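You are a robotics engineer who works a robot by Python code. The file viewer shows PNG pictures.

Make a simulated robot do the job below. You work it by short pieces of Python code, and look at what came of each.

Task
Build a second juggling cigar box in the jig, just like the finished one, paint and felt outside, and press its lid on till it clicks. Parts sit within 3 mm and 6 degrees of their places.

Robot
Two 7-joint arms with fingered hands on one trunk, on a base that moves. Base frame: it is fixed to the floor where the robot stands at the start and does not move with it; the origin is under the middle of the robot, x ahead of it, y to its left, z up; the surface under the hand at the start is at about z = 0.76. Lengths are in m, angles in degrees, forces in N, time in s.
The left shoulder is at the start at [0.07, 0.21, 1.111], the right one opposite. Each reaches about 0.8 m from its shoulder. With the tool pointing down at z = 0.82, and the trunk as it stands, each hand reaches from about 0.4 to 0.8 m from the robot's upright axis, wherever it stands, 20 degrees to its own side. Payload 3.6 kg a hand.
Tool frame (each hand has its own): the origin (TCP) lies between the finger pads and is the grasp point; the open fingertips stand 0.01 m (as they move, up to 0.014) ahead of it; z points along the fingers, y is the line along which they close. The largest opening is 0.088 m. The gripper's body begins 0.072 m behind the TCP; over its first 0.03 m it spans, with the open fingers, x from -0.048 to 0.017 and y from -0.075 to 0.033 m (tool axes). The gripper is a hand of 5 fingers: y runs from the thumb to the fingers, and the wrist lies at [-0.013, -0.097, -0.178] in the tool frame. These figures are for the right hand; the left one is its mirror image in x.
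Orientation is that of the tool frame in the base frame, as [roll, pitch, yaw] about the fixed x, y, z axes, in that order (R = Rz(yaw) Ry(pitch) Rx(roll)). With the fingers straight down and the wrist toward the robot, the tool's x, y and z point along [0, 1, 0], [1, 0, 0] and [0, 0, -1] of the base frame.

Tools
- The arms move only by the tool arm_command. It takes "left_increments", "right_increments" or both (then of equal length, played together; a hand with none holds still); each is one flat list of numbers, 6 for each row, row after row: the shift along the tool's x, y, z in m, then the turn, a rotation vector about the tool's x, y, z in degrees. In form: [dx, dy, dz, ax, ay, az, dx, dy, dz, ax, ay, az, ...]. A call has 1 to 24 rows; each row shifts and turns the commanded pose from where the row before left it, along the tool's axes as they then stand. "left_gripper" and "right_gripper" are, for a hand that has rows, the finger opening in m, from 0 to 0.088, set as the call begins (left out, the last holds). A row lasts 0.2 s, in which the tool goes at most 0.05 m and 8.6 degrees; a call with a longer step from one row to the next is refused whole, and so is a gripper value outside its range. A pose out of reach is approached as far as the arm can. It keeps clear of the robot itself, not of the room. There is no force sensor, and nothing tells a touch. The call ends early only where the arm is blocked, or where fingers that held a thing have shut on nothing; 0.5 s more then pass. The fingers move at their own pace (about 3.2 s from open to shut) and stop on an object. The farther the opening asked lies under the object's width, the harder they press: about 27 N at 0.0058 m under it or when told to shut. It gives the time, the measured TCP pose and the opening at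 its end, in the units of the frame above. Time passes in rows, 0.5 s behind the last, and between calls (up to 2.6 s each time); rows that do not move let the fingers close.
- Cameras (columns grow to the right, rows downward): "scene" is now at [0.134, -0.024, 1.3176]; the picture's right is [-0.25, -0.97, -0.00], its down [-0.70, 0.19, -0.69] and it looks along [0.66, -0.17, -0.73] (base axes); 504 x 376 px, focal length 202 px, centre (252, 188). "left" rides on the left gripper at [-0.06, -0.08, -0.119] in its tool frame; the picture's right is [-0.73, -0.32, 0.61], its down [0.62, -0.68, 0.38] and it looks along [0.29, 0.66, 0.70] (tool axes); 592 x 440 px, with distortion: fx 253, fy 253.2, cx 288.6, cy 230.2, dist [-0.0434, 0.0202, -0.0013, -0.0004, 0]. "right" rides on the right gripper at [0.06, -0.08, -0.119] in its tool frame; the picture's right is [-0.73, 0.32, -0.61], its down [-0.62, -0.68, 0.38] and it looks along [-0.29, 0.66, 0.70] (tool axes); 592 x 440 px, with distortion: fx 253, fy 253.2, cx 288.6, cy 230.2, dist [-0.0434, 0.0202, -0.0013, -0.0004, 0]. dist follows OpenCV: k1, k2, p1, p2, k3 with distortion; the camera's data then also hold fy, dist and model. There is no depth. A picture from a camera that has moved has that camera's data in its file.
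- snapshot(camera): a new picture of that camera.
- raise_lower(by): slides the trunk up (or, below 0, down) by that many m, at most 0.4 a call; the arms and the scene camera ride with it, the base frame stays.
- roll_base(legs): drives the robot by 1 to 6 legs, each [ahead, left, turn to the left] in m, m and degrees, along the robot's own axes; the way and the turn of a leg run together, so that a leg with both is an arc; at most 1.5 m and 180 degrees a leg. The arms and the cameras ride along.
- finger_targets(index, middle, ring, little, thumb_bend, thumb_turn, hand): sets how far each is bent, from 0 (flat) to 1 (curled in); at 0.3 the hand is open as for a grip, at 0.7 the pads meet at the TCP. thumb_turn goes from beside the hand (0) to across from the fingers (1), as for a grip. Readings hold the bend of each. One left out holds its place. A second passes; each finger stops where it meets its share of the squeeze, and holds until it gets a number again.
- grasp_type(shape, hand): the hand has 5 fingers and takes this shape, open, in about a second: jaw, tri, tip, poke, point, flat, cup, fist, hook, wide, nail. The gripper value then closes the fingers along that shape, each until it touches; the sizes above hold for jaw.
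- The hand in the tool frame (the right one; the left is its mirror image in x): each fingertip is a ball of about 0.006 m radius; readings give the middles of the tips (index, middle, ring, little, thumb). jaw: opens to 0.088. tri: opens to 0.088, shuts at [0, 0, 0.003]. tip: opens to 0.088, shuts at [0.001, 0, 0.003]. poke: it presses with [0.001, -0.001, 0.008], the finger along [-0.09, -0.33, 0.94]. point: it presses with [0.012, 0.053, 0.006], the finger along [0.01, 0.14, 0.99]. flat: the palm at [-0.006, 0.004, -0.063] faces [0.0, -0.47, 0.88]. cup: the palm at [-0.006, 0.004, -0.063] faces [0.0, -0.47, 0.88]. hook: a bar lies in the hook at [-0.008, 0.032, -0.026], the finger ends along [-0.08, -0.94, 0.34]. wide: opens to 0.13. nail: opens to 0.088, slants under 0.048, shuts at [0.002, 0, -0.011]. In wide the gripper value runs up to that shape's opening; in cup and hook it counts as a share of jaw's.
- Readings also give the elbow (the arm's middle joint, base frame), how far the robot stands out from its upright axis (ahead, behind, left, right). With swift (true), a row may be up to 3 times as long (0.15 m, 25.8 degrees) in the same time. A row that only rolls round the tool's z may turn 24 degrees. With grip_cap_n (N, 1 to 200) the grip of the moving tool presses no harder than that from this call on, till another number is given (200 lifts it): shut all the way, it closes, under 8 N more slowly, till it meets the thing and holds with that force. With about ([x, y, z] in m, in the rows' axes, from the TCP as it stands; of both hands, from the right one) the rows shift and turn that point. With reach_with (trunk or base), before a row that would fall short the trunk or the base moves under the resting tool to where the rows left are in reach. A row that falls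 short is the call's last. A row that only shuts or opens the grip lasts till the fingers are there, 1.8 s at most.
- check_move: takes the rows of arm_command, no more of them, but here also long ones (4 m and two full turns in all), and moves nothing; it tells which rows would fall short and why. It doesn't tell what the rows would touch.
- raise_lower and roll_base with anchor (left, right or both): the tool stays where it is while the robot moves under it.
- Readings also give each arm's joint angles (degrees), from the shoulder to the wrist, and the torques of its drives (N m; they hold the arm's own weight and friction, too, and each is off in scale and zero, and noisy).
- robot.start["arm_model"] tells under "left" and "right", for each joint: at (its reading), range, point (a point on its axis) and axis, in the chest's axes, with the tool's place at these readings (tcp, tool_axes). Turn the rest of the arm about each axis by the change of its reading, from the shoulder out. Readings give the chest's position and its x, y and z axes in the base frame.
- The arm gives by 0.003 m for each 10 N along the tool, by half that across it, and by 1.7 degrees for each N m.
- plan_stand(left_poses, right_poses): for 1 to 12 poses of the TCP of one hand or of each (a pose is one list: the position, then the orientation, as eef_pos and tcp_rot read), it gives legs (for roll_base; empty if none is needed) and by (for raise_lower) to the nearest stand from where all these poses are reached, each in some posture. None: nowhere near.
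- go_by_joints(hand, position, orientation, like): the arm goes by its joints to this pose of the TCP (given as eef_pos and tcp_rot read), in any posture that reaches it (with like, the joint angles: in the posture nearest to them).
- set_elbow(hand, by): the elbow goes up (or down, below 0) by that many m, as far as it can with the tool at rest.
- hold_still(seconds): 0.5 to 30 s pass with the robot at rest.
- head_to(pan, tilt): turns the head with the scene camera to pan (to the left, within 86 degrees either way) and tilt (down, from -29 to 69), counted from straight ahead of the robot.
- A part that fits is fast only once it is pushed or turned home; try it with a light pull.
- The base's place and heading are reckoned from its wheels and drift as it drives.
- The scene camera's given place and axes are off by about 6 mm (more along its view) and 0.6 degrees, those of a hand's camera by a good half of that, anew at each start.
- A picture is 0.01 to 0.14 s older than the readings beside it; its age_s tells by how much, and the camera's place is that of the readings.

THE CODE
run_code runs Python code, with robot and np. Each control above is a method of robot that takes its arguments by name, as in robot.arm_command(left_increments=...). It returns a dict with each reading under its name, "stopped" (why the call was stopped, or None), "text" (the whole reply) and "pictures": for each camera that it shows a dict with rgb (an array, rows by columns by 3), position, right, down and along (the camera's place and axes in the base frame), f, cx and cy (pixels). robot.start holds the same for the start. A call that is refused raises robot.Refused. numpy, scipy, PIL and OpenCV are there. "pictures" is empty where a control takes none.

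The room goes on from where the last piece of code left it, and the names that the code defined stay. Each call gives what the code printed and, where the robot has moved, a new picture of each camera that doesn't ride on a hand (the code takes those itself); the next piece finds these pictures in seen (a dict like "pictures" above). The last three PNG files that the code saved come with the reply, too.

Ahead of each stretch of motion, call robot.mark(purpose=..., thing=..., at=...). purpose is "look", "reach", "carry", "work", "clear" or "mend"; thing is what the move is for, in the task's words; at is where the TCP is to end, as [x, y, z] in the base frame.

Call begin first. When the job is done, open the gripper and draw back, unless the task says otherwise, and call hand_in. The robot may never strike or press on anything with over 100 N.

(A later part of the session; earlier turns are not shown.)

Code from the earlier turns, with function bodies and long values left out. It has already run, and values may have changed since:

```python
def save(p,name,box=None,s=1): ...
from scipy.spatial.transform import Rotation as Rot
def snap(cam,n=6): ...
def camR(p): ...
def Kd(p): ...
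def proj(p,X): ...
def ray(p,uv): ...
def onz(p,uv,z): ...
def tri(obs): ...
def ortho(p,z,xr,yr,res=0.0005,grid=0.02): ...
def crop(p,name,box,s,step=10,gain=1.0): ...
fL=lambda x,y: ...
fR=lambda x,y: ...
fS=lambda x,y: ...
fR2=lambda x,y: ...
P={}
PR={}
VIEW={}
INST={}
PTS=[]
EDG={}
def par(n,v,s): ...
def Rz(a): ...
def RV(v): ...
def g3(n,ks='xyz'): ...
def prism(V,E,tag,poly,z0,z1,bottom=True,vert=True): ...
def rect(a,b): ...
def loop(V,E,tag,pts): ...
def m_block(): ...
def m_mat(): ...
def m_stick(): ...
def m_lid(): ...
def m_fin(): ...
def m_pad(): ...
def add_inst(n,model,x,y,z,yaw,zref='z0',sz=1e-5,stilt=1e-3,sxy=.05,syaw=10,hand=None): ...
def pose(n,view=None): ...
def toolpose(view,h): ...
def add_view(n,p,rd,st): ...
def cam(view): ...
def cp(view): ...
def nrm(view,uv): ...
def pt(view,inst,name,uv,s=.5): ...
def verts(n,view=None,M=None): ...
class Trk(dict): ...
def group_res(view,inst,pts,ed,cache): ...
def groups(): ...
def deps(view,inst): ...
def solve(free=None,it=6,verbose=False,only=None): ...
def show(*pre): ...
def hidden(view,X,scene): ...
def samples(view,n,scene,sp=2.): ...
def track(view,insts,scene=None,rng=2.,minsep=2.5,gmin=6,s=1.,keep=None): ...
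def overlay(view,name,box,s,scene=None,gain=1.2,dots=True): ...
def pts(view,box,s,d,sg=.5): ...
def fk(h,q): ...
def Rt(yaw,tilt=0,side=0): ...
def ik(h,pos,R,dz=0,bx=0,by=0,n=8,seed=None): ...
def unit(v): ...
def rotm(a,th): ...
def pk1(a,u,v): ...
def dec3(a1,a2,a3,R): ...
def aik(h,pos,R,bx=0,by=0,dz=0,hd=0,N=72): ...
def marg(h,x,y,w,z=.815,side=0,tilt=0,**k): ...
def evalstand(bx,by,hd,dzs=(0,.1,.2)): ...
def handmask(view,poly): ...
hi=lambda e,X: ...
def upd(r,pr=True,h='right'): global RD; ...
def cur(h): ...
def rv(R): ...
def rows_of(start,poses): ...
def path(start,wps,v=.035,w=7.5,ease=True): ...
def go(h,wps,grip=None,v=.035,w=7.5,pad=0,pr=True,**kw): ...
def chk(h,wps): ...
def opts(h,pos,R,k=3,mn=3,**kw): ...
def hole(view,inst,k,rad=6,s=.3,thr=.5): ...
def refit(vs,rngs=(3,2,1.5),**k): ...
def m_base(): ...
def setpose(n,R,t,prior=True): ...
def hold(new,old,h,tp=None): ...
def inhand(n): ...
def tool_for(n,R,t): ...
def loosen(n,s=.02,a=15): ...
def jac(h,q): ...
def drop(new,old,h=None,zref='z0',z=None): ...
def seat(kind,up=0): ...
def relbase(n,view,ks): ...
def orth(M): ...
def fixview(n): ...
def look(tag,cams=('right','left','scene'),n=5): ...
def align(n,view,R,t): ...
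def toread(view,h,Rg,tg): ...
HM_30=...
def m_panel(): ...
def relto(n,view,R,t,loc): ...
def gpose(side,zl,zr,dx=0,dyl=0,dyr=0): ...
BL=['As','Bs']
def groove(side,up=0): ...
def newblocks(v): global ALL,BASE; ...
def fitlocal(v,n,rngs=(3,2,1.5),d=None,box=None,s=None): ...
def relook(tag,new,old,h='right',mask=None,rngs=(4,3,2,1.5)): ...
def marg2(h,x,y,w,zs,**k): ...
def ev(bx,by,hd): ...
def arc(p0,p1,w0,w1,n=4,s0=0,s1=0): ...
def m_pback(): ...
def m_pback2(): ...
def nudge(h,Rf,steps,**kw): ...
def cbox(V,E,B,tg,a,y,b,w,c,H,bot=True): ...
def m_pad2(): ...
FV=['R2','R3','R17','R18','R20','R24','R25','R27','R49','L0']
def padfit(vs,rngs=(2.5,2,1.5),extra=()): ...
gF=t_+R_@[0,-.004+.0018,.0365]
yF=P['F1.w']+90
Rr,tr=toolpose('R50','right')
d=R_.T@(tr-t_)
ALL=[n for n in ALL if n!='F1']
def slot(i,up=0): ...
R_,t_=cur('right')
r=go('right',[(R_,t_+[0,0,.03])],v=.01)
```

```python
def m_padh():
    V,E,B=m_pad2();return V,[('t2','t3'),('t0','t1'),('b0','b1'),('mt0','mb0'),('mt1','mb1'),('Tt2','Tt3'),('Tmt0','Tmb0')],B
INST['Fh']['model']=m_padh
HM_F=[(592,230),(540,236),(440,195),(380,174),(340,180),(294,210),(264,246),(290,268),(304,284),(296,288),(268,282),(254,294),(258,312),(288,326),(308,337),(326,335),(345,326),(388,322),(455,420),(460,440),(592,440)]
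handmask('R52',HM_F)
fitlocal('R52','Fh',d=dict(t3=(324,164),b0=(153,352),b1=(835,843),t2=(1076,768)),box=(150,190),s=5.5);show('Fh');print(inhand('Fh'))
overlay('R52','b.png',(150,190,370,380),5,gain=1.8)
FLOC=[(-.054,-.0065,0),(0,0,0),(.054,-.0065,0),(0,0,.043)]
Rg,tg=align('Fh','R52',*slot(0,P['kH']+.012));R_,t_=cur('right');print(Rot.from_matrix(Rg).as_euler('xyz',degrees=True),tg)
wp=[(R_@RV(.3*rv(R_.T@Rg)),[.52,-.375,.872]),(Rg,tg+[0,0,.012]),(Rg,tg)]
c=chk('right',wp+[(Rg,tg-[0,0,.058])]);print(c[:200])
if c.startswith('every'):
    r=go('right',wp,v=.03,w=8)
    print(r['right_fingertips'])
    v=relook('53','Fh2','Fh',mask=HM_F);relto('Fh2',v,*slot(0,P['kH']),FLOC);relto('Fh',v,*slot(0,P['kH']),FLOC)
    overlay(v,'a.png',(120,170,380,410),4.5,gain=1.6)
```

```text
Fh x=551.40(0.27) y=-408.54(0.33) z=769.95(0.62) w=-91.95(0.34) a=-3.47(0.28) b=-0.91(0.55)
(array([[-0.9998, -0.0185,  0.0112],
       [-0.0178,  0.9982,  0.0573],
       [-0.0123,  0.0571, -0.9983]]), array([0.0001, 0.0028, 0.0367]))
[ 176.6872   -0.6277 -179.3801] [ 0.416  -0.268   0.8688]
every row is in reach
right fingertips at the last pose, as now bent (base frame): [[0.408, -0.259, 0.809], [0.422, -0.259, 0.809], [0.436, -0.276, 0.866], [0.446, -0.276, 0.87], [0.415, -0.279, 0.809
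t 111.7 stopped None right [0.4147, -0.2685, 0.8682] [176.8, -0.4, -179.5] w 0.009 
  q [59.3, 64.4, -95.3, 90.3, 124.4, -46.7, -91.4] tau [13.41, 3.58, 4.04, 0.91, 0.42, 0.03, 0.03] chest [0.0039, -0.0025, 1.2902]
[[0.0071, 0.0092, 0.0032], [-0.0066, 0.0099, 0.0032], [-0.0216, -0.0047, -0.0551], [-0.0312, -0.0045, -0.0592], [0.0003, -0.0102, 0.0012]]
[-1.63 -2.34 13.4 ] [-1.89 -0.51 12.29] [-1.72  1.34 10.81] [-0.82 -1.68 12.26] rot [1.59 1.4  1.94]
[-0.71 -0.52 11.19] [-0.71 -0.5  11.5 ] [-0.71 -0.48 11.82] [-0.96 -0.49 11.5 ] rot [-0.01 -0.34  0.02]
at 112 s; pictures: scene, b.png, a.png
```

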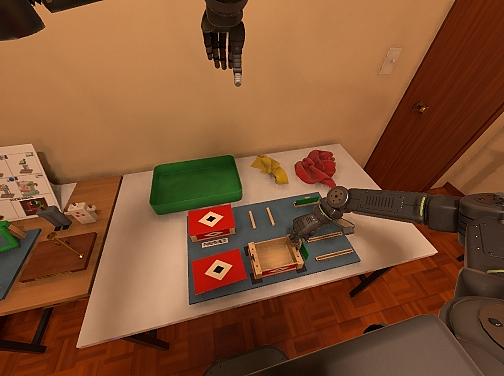

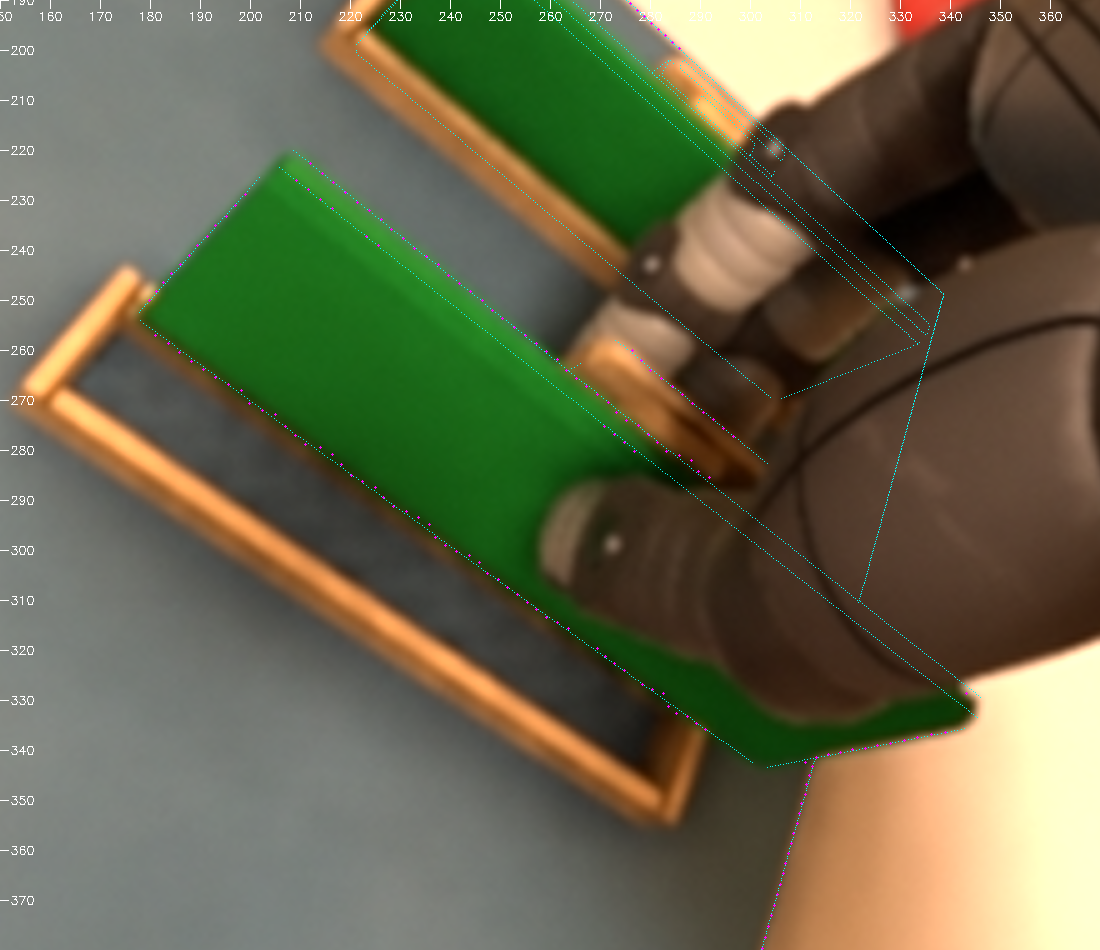

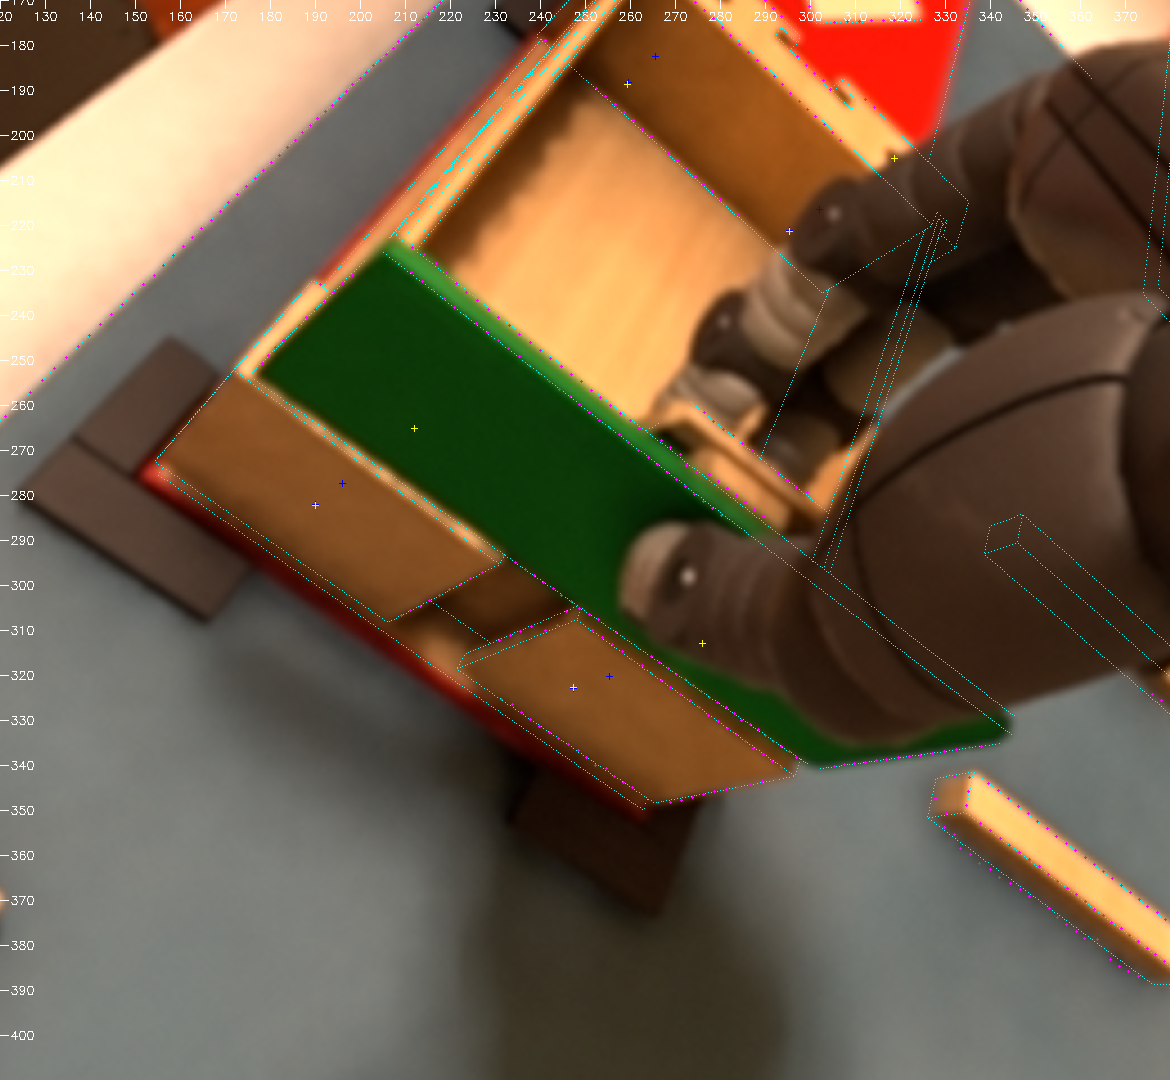

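```python
def spose(i,z,dx=0,dy=0):
    R,t=slot(i,P['kH']);return R,t+R@[dx,dy,z]
r=go('right',[align('Fh2','R53',*spose(0,.007,-.0004,-.0004)),align('Fh2','R53',*spose(0,.002,-.0004,-.0004))],v=.003,w=1.5)
v=relook('54','Fh3','Fh2',mask=HM_F);relto('Fh3',v,*slot(0,P['kH']),FLOC);relto('Fh2',v,*slot(0,P['kH']),FLOC)
overlay(v,'a.png',(140,190,360,380),5,gain=1.6);
```

```text
t 112.9 stopped None right [0.4146, -0.2675, 0.858] [178.2, 0.9, 178.6] w 0.009 
  q [58.5, 64.3, -96.1, 91.3, 121.9, -42.7, -88.9] tau [13.29, 4.42, 4.22, 0.72, 0.56, -0.03, -0.02] chest [0.0038, -0.0024, 1.2902]
[-1.57  0.31  2.41] [-1.57  0.33  2.05] [-1.57  0.36  1.61] [-1.25  0.08  2.05] rot [0.34 0.43 0.03]
[-1.46  0.19  2.34] [-1.47  0.27  2.14] [-1.46  0.35  1.9 ] [-1.29  0.11  2.14] rot [0.21 0.24 0.09]
at 113 s; pictures: scene, a.png
```

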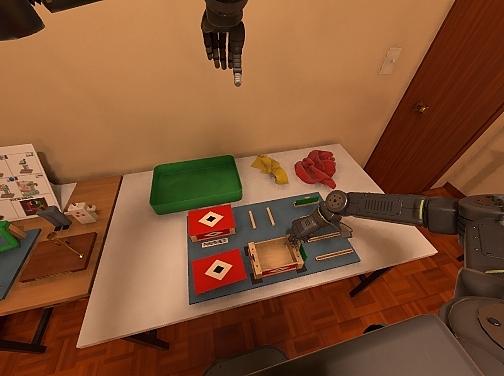

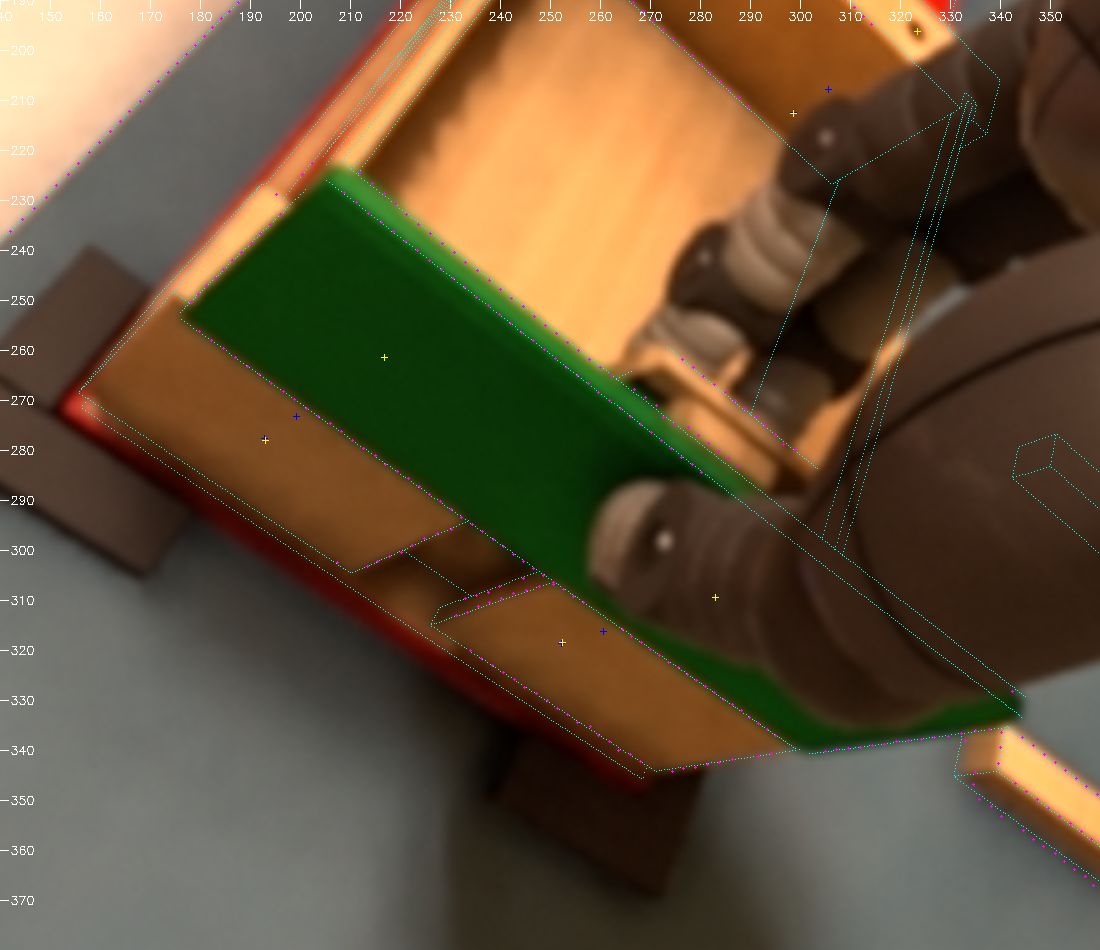

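```python
robot.mark(purpose='work',thing='felt pad',at=[float(x) for x in slot(0,.053)[1]])
r=nudge('right',slot(0)[0],[(1.4,-.45,-.3),(0,0,-1.0)])
v=relook('55','Fh4','Fh3',mask=HM_F);e=relto('Fh4',v,*slot(0,P['kH']),FLOC)*1000
if abs(e[1,0])<.8 and abs(e[1,1]+.15)<.7:
    r=nudge('right',slot(0)[0],[(-.6*e[1,0],-.6*(e[1,1]+.15),-1),(0,0,-1.5),(0,0,-2),(0,0,-2)])
    v=relook('56','Fh5','Fh4',mask=HM_F);relto('Fh5',v,*slot(0,P['kH']),FLOC);relto('Fh4',v,*slot(0,P['kH']),FLOC)
overlay(v,'a.png',(140,190,360,380),5,gain=1.6);print(r['right_fingertips'])
```

```text
t 113.6 stopped None right [0.4178, -0.2684, 0.8574] [178.2, 0.9, 178.6] w 0.009 
  q [58.4, 63.9, -95.9, 90.5, 122.2, -43.1, -89.3] tau [13.29, 3.6, 4.15, 0.7, 0.5, 0.03, -0.03] chest [0.0038, -0.0024, 1.2902]
[ 0.94 -0.53  1.49] [ 0.93 -0.5   1.22] [ 0.94 -0.47  0.87] [ 1.18 -0.74  1.22] rot [0.32 0.33 0.03]
[[0.0071, 0.0092, 0.0032], [-0.0066, 0.0099, 0.0032], [-0.0216, -0.0047, -0.0551], [-0.0312, -0.0045, -0.0592], [0.0003, -0.0102, 0.0012]]
at 114 s; pictures: scene, a.png
```

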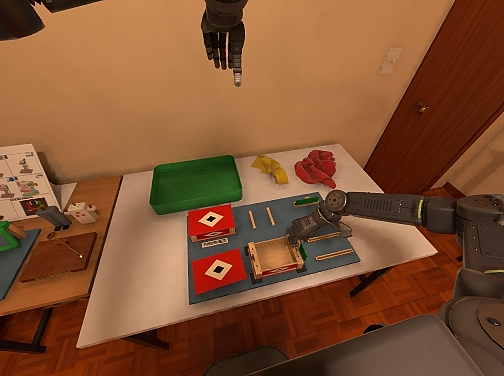

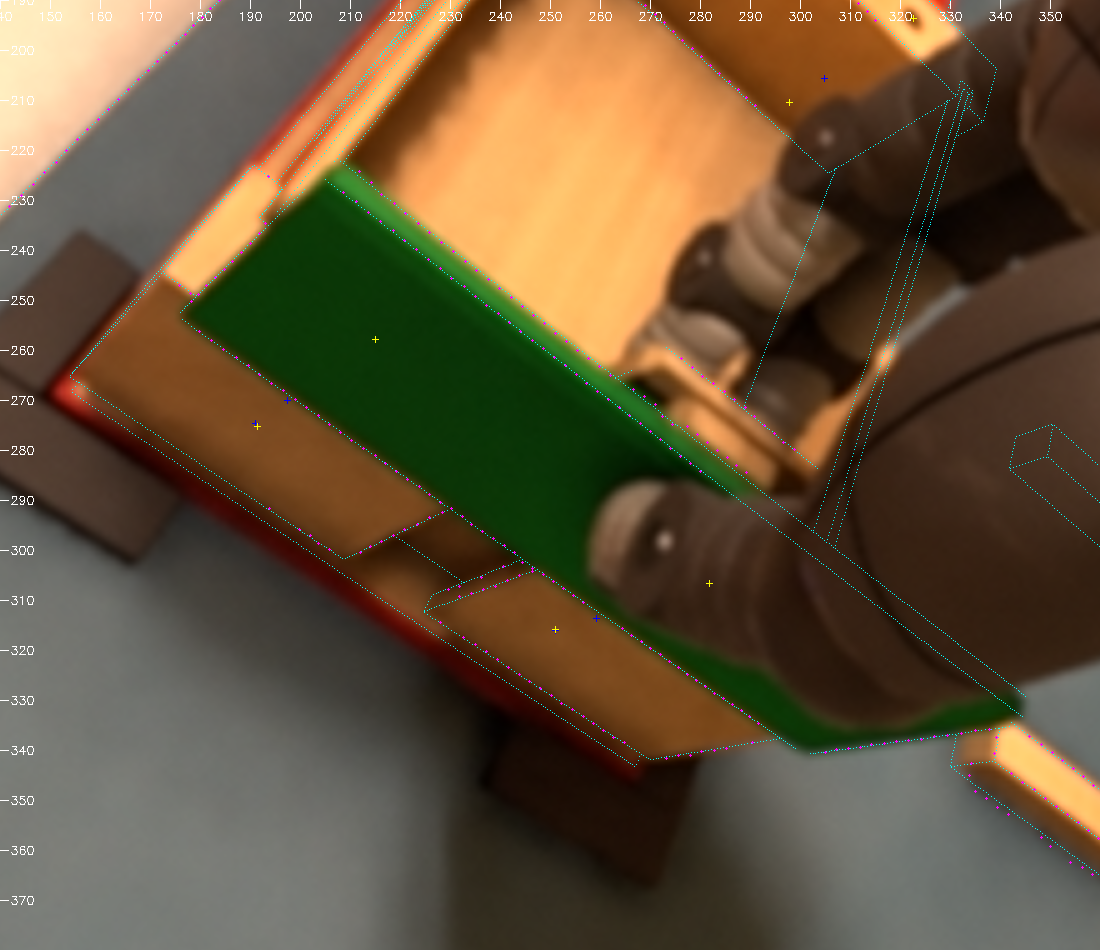

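```python
r=nudge('right',slot(0)[0],[(-.35,.1,-.8),(0,0,-1.5),(0,0,-2),(0,0,-2)])
v=relook('56','Fh5','Fh4',mask=HM_F);relto('Fh5',v,*slot(0,P['kH']),FLOC);relto('Fh4',v,*slot(0,P['kH']),FLOC)
overlay(v,'a.png',(140,190,360,380),5,gain=1.6);print(r['right_fingertips'])
```

```text
t 114.9 stopped None right [0.4176, -0.2692, 0.8526] [178.2, 0.9, 178.6] w 0.0091 
  q [57.5, 63.2, -95.6, 89.4, 122.6, -42.8, -90.3] tau [14.75, 3.72, 4.05, 0.8, 0.3, 0.03, 0.02] chest [0.0037, -0.0024, 1.2902]
[ 0.58  0.47 -4.34] [ 0.66 -0.28 -4.91] [ 0.56 -1.03 -5.69] [ 1.19 -1.02 -4.91] rot [ 0.98  0.71 -0.8 ]
[ 0.76 -0.64 -4.64] [ 0.76 -0.65 -4.89] [ 0.76 -0.67 -5.21] [ 0.99 -0.89 -4.89] rot [ 0.31  0.3  -0.01]
[[0.0086, 0.0083, 0.0028], [-0.0078, 0.0096, 0.0021], [-0.0216, -0.0047, -0.0551], [-0.0312, -0.0045, -0.0592], [-0.0001, -0.0108, 0.0018]]
at 115 s; pictures: scene, a.png
```

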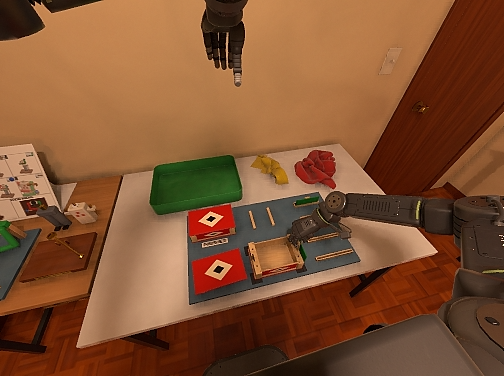

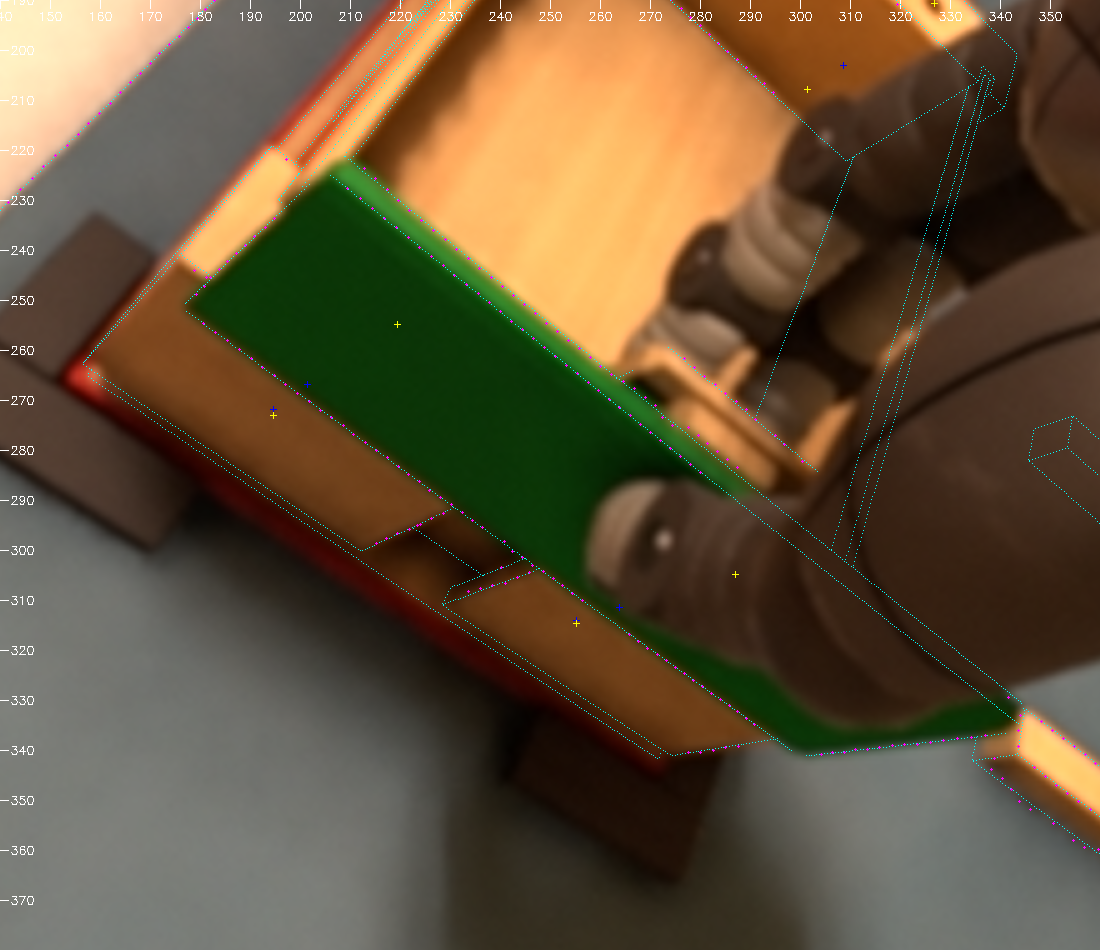

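```python
r=nudge('right',slot(0)[0],[(-.4,.5,-1.5)]+[(0,0,-3.1)]*6)
v=relook('57','Fh6','Fh5',mask=HM_F);e=relto('Fh6',v,*slot(0,P['kH']),FLOC);relto('Fh4',v,*slot(0,P['kH']),FLOC)
overlay(v,'a.png',(140,190,360,380),4,gain=1.6);print(r['right_fingertips'])
if e[1,2]<-.022:
    r=upd(robot.arm_command(right_increments=[0.]*6,right_gripper=0.03),False)
    add_inst('Fr',m_padh,0,0,0,0,sz=.003,stilt=2,sxy=.001,syaw=1);setpose('Fr',*slot(0))
    look('58',('right',));handmask('R58',HM_30);VIEW['R58']['scene']=ALL+['Fr'];overlay('R58','b.png',(140,190,360,380),5,gain=1.6)
```

```text
t 116.7 stopped None right [0.4159, -0.268, 0.8314] [178.2, 0.9, 178.6] w 0.0092 
  q [55.7, 60.8, -96.5, 85.7, 124.8, -41.5, -93.9] tau [13.55, 3.91, 3.9, 0.64, 0.5, 0.03, -0.02] chest [0.0038, -0.0027, 1.2911]
[  0.71   1.6  -25.49] [  0.83   0.55 -25.1 ] [  0.69  -0.5  -25.  ] [  0.62  -0.41 -25.11] rot [ 1.29 -0.27 -1.11]
[  0.29   0.06 -25.  ] [  0.27   0.15 -25.25] [  0.28   0.24 -25.57] [  0.5   -0.1  -25.25] rot [0.34 0.3  0.1 ]
[[0.0086, 0.0083, 0.0028], [-0.0078, 0.0096, 0.0021], [-0.0216, -0.0047, -0.0551], [-0.0312, -0.0045, -0.0592], [-0.0001, -0.0108, 0.0018]]
at 119 s; pictures: scene, a.png, b.png
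```

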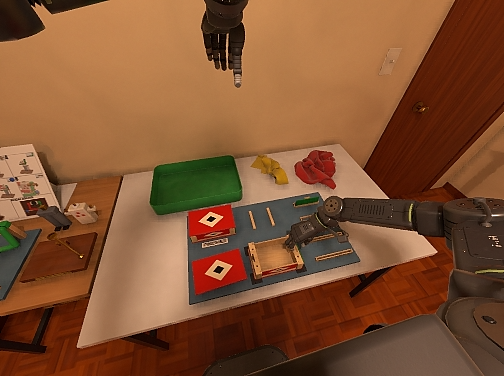

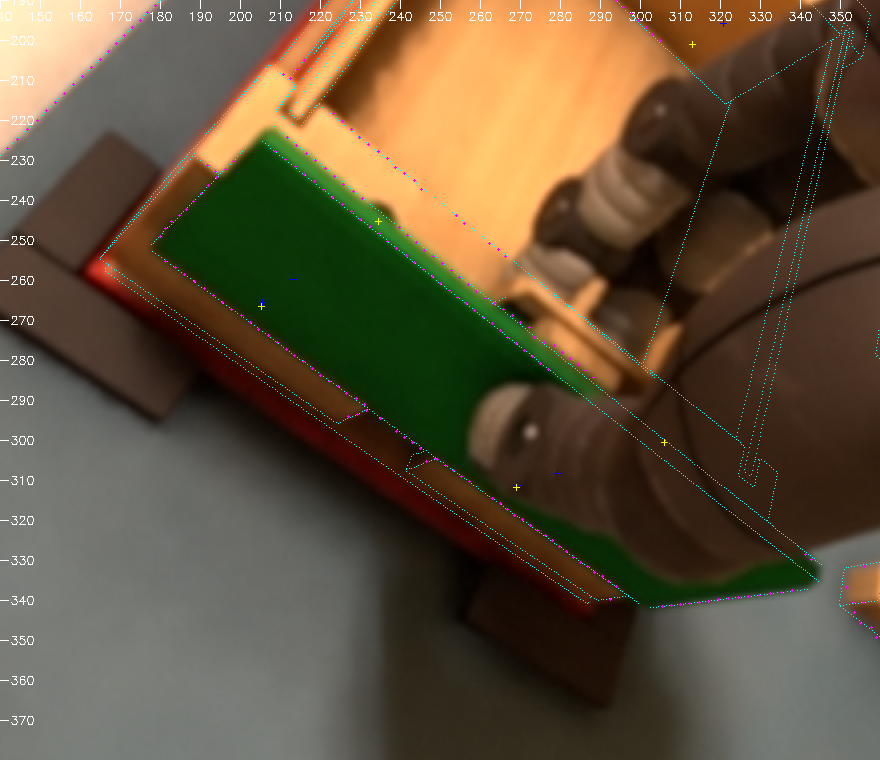

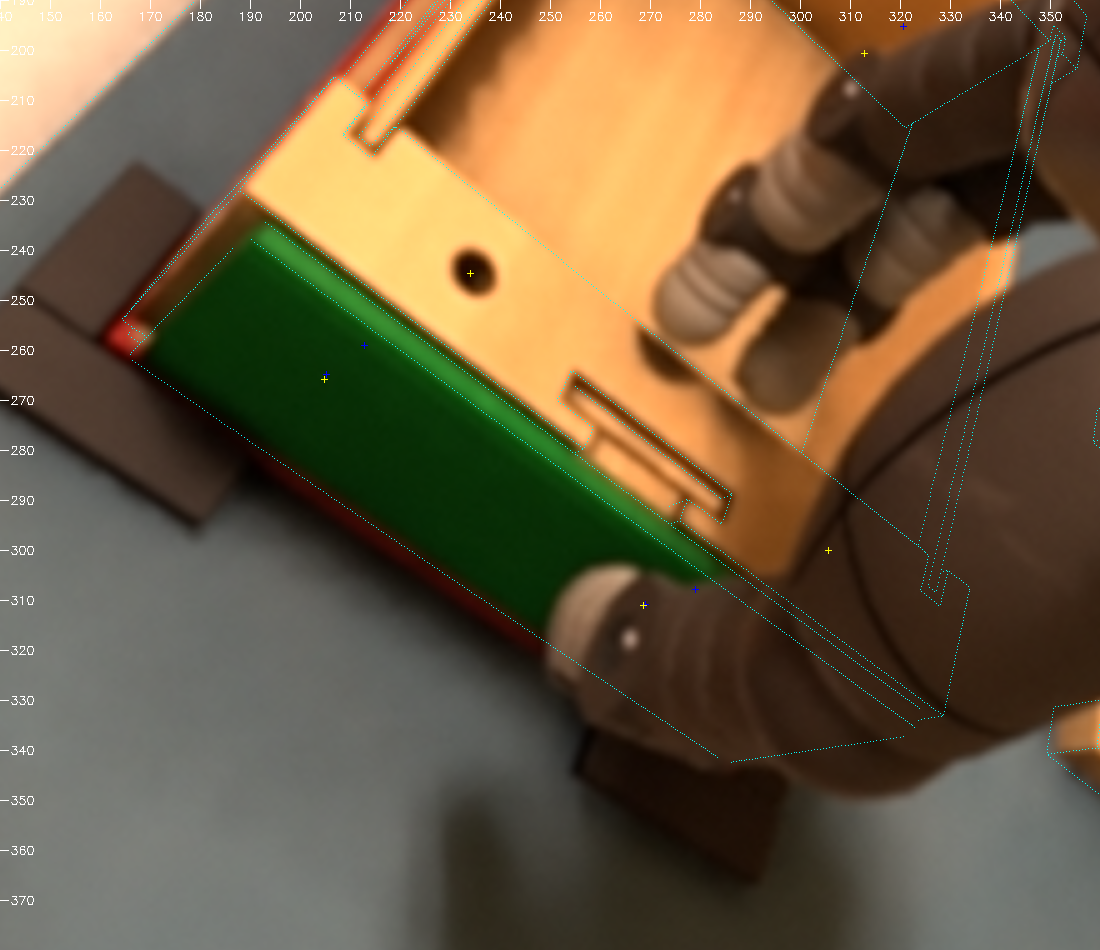

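```python
ALL=ALL+['Fr']
for tl in(-8,0,8):
  for s in(-14,-7,0):
    Q,m,el=aik('right',[.418,-.103,.85],Rt(-91,tl,s),dz=.181,N=180);o=[]
    for sel in(Q[:,5]<0,Q[:,5]>0):
        mm=np.where(sel&(Q[:,2]<0),m,-99);i=mm.argmax();o+=[round(mm[i]),Q[i].round(0)]
    print(tl,s,*o)
R_,t_=pose('F2');gF=t_+R_@[0,-.0035,.0365];yF=P['F2.w']+90;lF=slot(1,.0365)[1]+[0,.003,0]
Rc,tc=cur('right')
for tl in(0,-6):
  for s in(-16,-12,-8):
    wp=[(Rc,tc+[0,0,.015]),(Rt(yF,tl,s),gF+[0,0,.045]),(Rt(yF,tl,s),gF),(Rt(yF,tl,s),gF+[0,0,.06]),(Rt(-25,tl,s),[.53,-.25,.88]),(Rt(-55,tl,s),[.46,-.15,.88]),(Rt(-91,tl,s),lF+[0,0,.06]),(Rt(-91,tl,s),lF+[0,0,.018])]
    print(tl,s,chk('right',wp)[:230].split('\n')[0])
```

```text
-8 -14 -1 [  85.  -10. -148.   70.  110.  -82.  159.] -1 [  85.  -10. -148.   70.  -70.   82.  -21.]
-8 -7 0 [  86.   -9. -146.   76.  102.  -81.  169.] 0 [  86.   -9. -146.   76.  -78.   81.  -11.]
-8 0 -6 [  90.  -13. -153.   81.  103.  -74.  178.] 1 [  86.   -8. -145.   81.  -84.   80.   -1.]
0 -14 3 [  87.   -3. -142.   76.  104.  -78.  160.] 3 [  87.   -3. -142.   76.  -76.   78.  -20.]
0 -7 2 [  88.   -3. -144.   82.   99.  -74.  170.] 5 [  88.   -2. -142.   82.  -82.   76.  -10.]
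0 0 -7 [  94.  -10. -153.   87.  102.  -64.  179.] 5 [  88.   -1. -142.   87.  -90.   75.    0.]
8 -14 8 [  87.    5. -138.   82.   99.  -73.  159.] 8 [  87.    5. -138.   82.  -81.   73.  -21.]
8 -7 3 [  91.    2. -144.   88.   98.  -66.  169.] 9 [  88.    6. -138.   88.  -88.   72.  -10.]
8 0 -5 [  76.   16. -121.   92.   71.  -86.  177.] 9 [  87.    7. -137.   92.  -96.   72.    0.]
0 -16 every row is in reach
0 -12 every row is in reach
0 -8 every row is in reach
-6 -16 every row is in reach
-6 -12 every row is in reach
-6 -8 every row is in reach
at 119 s; pictures: scene
```

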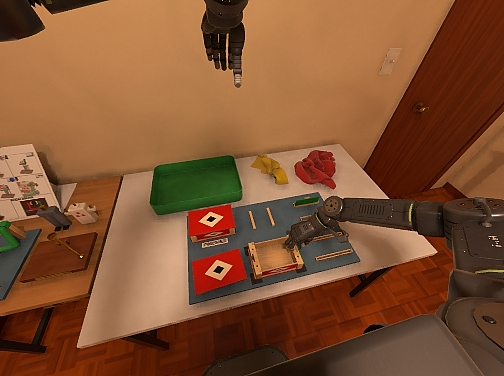

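```python
R_,t_=pose('F2');gF=t_+R_@[-.0005,-.0032,.0355];RF=Rt(yF,3,-13)
robot.mark(purpose='reach',thing='second felt pad',at=[float(x) for x in gF])
r=go('right',[(Rc,tc+[0,0,.02]),(Rc@RV(.15*rv(Rc.T@RF)),tc+[.025,-.018,.032]),(RF,gF+[0,0,.05]),(RF,gF+[0,0,.035])],grip=.034,v=.03,w=8)
look('59',('right','scene'));handmask('R59',HM_30);VIEW['R59']['scene']=ALL;FV.append('R59');padfit(FV,(2.5,1.5),extra=['R59']);show('F2','sr59')
overlay('R59','a.png',(110,170,400,400),4,gain=1.6);
```

```text
t 122.0 stopped None right [0.6297, -0.4084, 0.8421] [-176.9, 13.0, 90.1] w 0.0329 
  q [69.1, 41.1, -109.7, 51.4, 60.0, -26.8, 36.9] tau [20.24, 2.08, 3.34, -0.87, -0.38, 0.22, 0.03] chest [0.0038, -0.0008, 1.2917]
F2 x=630.69(0.21) y=-409.86(0.14) z=0.03(0.23) w=-90.86(0.26) a=0.01(0.10) b=0.02(0.10)
sr59 x=0.06(0.19) y=0.30(0.22) z=-0.30(0.23) a=-0.02(0.06) b=0.03(0.06) c=0.04(0.05)
at 122 s; pictures: scene, a.png
```

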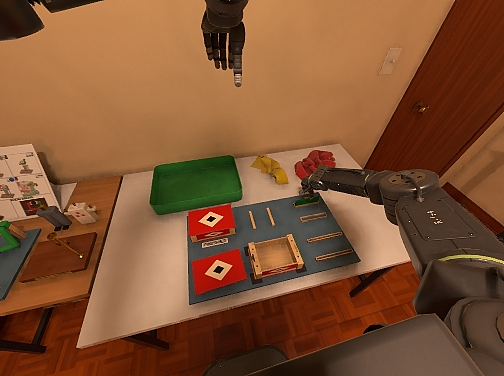

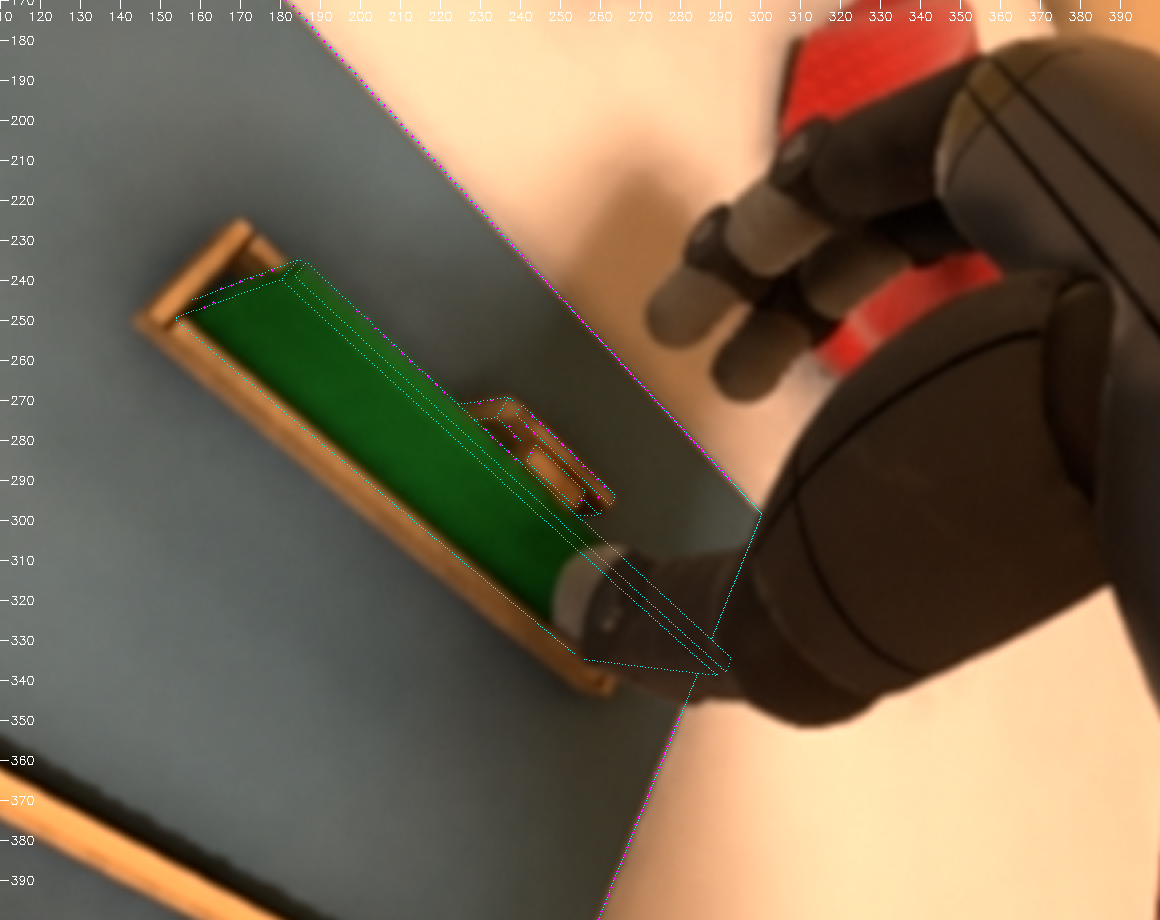

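```python
R_,t_=pose('F2');gF=t_+R_@[-.0005,-.0032,.0355];RF=Rt(P['F2.w']+90,3,-13)
r=go('right',[toread('R59','right',RF,gF+[0,0,.018]),toread('R59','right',RF,gF)],v=.012)
look('60',('right',));VIEW['R60']['scene']=ALL;handmask('R60',HM_30);FV.append('R60');padfit(FV,(2.5,1.5),extra=['R60'])
R_,t_=pose('F2');Rr,tr=toolpose('R60','right');d=R_.T@(tr-t_);print(d)
overlay('R60','a.png',(150,190,370,380),3.5,gain=1.8)
e=Rr.T@(gF-tr)*.6
if np.linalg.norm(e)<.002 and len(EDG[('R60','F2')]['n'])>15:
    r=upd(robot.arm_command(right_increments=[float(x) for x in e]+[0,0,0]+[0.]*6*5,right_gripper=0.0,grip_cap_n=8))
    print(r['t'],r['right_fingertips'],r['right_bend'])
    hold('Gh','F2','right');ALL=[n for n in ALL if n!='F2']
    robot.mark(purpose='carry',thing='second felt pad',at=[float(x) for x in slot(1,.055)[1]])
    R_,t_=cur('right');r=go('right',[(R_,t_+[0,0,.03])],v=.01)
    print(r['right_fingertips'],r['right_bend'])
    look('61',('right',));VIEW['R61']['scene']=ALL+['Gh'];overlay('R61','b.png',(150,190,370,380),5.5,gain=1.8)
```

```text
t 123.3 stopped None right [0.6302, -0.4081, 0.8058] [-177.0, 12.9, 89.7] w 0.0329 
  q [63.5, 35.3, -108.2, 39.9, 65.1, -22.0, 31.5] tau [20.15, 2.84, 2.45, -0.75, -0.25, 0.25, 0.0] chest [0.004, -0.0005, 1.2917]
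[-0.0017 -0.0011  0.0349]
t 126.0 stopped None right [0.6267, -0.4083, 0.8057] [-177.0, 13.0, 89.8] w 0.0075 
  q [63.7, 36.3, -108.4, 41.7, 63.1, -22.2, 33.5] tau [21.24, 3.1, 2.75, -0.69, -0.14, 0.17, 0.02] chest [0.0041, -0.0006, 1.2916]
126.0 [[0.0071, 0.0117, 0.0028], [-0.0073, 0.0104, 0.0031], [-0.0211, -0.0048, -0.0542], [-0.0312, -0.0061, -0.0583], [0.0004, -0.0097, 0.0028]] [0.66, 0.66, 1.0, 1.0, 0.68, 1.0]
t 127.5 stopped None right [0.6249, -0.4111, 0.8375] [-177.0, 12.9, 89.7] w 0.0075 
  q [69.1, 41.5, -111.1, 51.9, 58.7, -25.9, 39.5] tau [21.31, 2.81, 3.34, -0.64, -0.2, 0.11, -0.02] chest [0.0039, -0.0007, 1.2916]
[[0.0071, 0.0117, 0.0028], [-0.0073, 0.0104, 0.0031], [-0.0216, -0.0042, -0.0542], [-0.0309, -0.0041, -0.0589], [0.0004, -0.0097, 0.0028]] [0.66, 0.66, 1.0, 1.0, 0.68, 1.0]
at 128 s; pictures: scene, a.png, b.png
```

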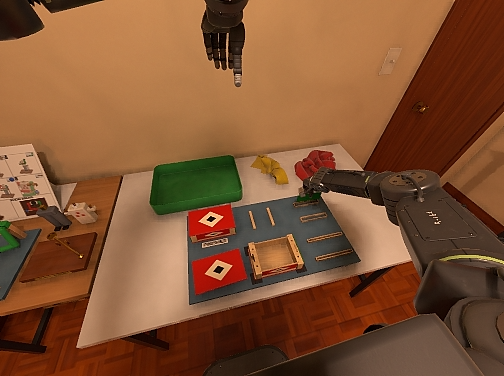

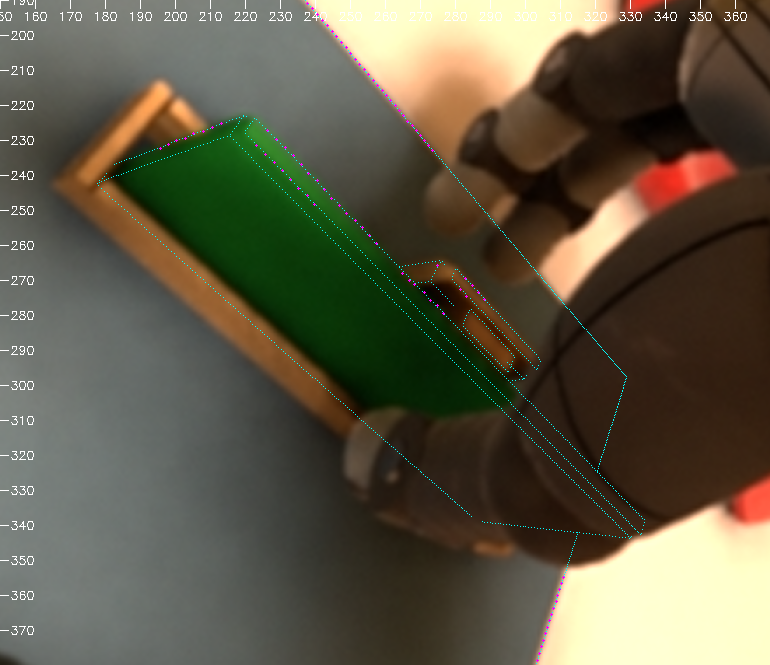

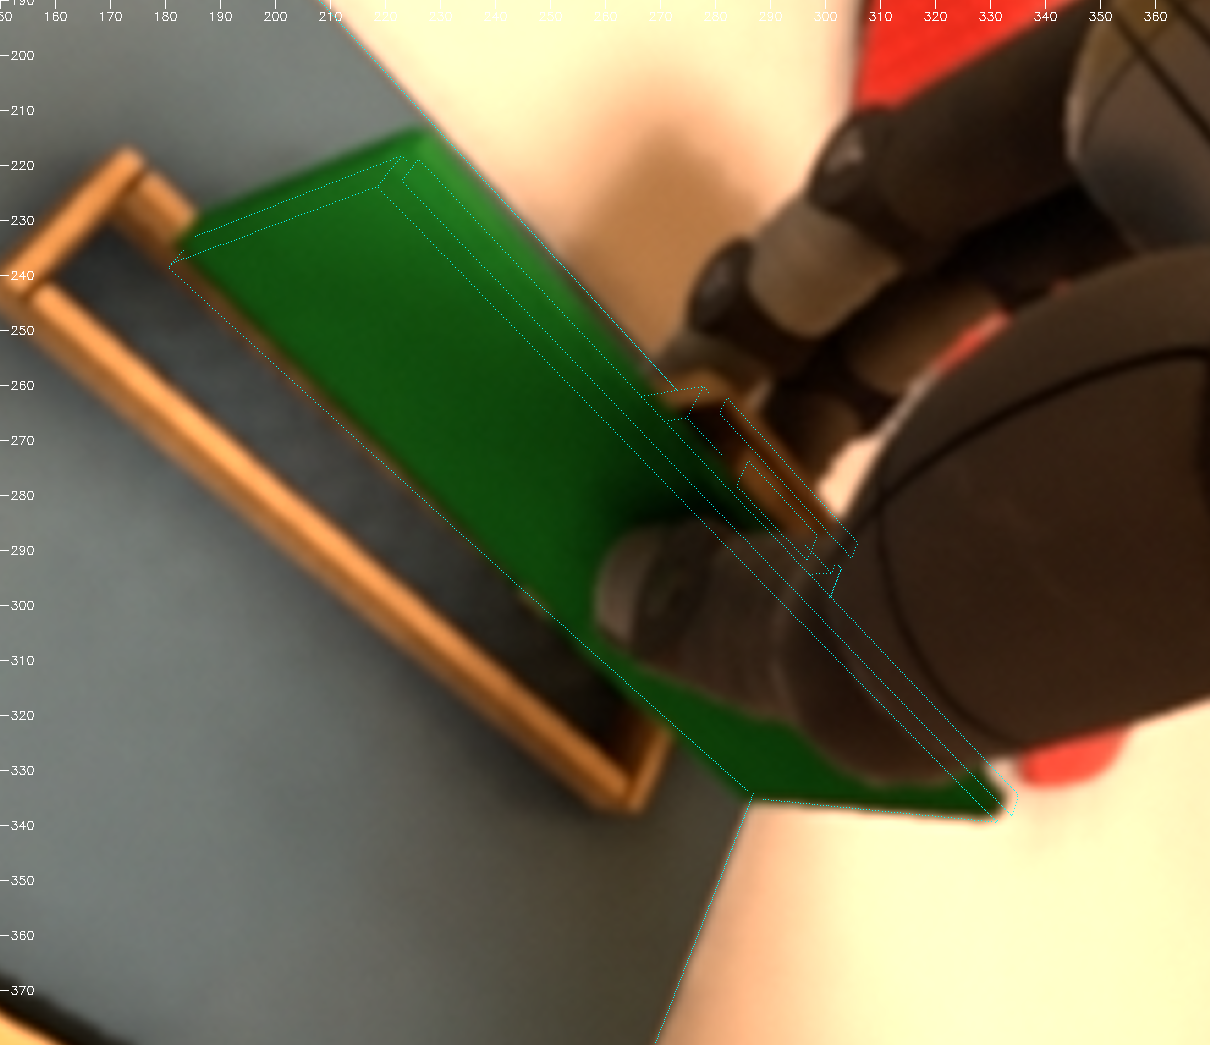

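```python
def m_padg():
    V,E,B=m_pad2();return V,[('t2','t3'),('t0','t1'),('b0','b1'),('mt3','mb3'),('mt1','mb1'),('Tt2','Tt3'),('Tmt3','Tmb3')],B
INST['Gh']['model']=m_padg;handmask('R61',HM_F)
fitlocal('R61','Gh',d=dict(t3=(433,130),b0=(175,250),b1=(738,795),t2=(1005,802)),box=(150,190),s=5.5);show('Gh');print(inhand('Gh'))
overlay('R61','b.png',(150,190,370,380),5,gain=1.8)
Rg,tg=align('Gh','R61',*slot(1,P['kH']+.013));R_,t_=cur('right');print(Rot.from_matrix(Rg).as_euler('xyz',degrees=True),tg)
opts('right',tg,Rg,k=1,mn=0,N=180)
w_=rv(R_.T@Rg)
wp=[(R_@RV(.08*w_),[.6,-.37,.872]),(R_@RV(.3*w_),[.53,-.25,.885]),(R_@RV(.62*w_),[.46,-.15,.885]),(Rg,tg+[0,0,.01]),(Rg,tg)]
c=chk('right',wp+[(Rg,tg-[0,0,.04])]);print(c[:400])
```

```text
Gh x=630.89(0.30) y=-408.67(0.46) z=770.70(0.68) w=-92.61(0.27) a=-1.33(0.35) b=0.67(0.44)
(array([[-0.9708, -0.0356, -0.2372],
       [-0.0298,  0.9992, -0.0281],
       [ 0.2381, -0.0202, -0.971 ]]), array([0.0075, 0.006 , 0.0339]))
[-178.2618   13.7506    1.5623] [ 0.4187 -0.1019  0.8686]
[  92.   -4. -147.   82.  109.  -72.  159.] 0 [ 0.37 -0.17 -0.01]
[  92.   -3. -145.   82.  107.  -73.  159.] 2 [ 0.37 -0.17 -0.01]
[  91.   -2. -144.   82.  105.  -75.  159.] 3 [ 0.37 -0.18 -0.02]
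[  90.   -1. -142.   82.  104.  -76.  160.] 5 [ 0.37 -0.18 -0.02]
[  89.   -0. -141.   82.  102.  -77.  160.] 4 [ 0.37 -0.19 -0.02]
[  89.    1. -139.   82.  101.  -79.  160.] 2 [ 0.37 -0.19 -0.03]
[  88.    2. -138.   82.   99.  -80.  161.] 1 [ 0.37 -0.2  -0.03]
[  92.   -4. -147.   82.  -71.   72.  -21.] 0 [ 0.37 -0.17 -0.01]
[  92.   -3. -145.   82.  -73.   73.  -21.] 2 [ 0.37 -0.17 -0.01]
[  91.   -2. -144.   82.  -75.   75.  -21.] 3 [ 0.37 -0.18 -0.02]
[  90.   -1. -142.   82.  -76.   76.  -20.] 5 [ 0.37 -0.18 -0.02]
[  89.   -0. -141.   82.  -78.   77.  -20.] 4 [ 0.37 -0.19 -0.02]
[  89.    1. -139.   82.  -79.   79.  -20.] 2 [ 0.37 -0.19 -0.03]
[  88.    2. -138.   82.  -81.   80.  -19.] 1 [ 0.37 -0.2  -0.03]
every row is in reach
right fingertips at the last pose, as now bent (base frame): [[0.426, -0.112, 0.822], [0.412, -0.111, 0.825], [0.412, -0.099, 0.885], [0.403, -0.099, 0.891], [0.418, -0.091, 0.824]]
at 128 s; pictures: scene, b.png
```

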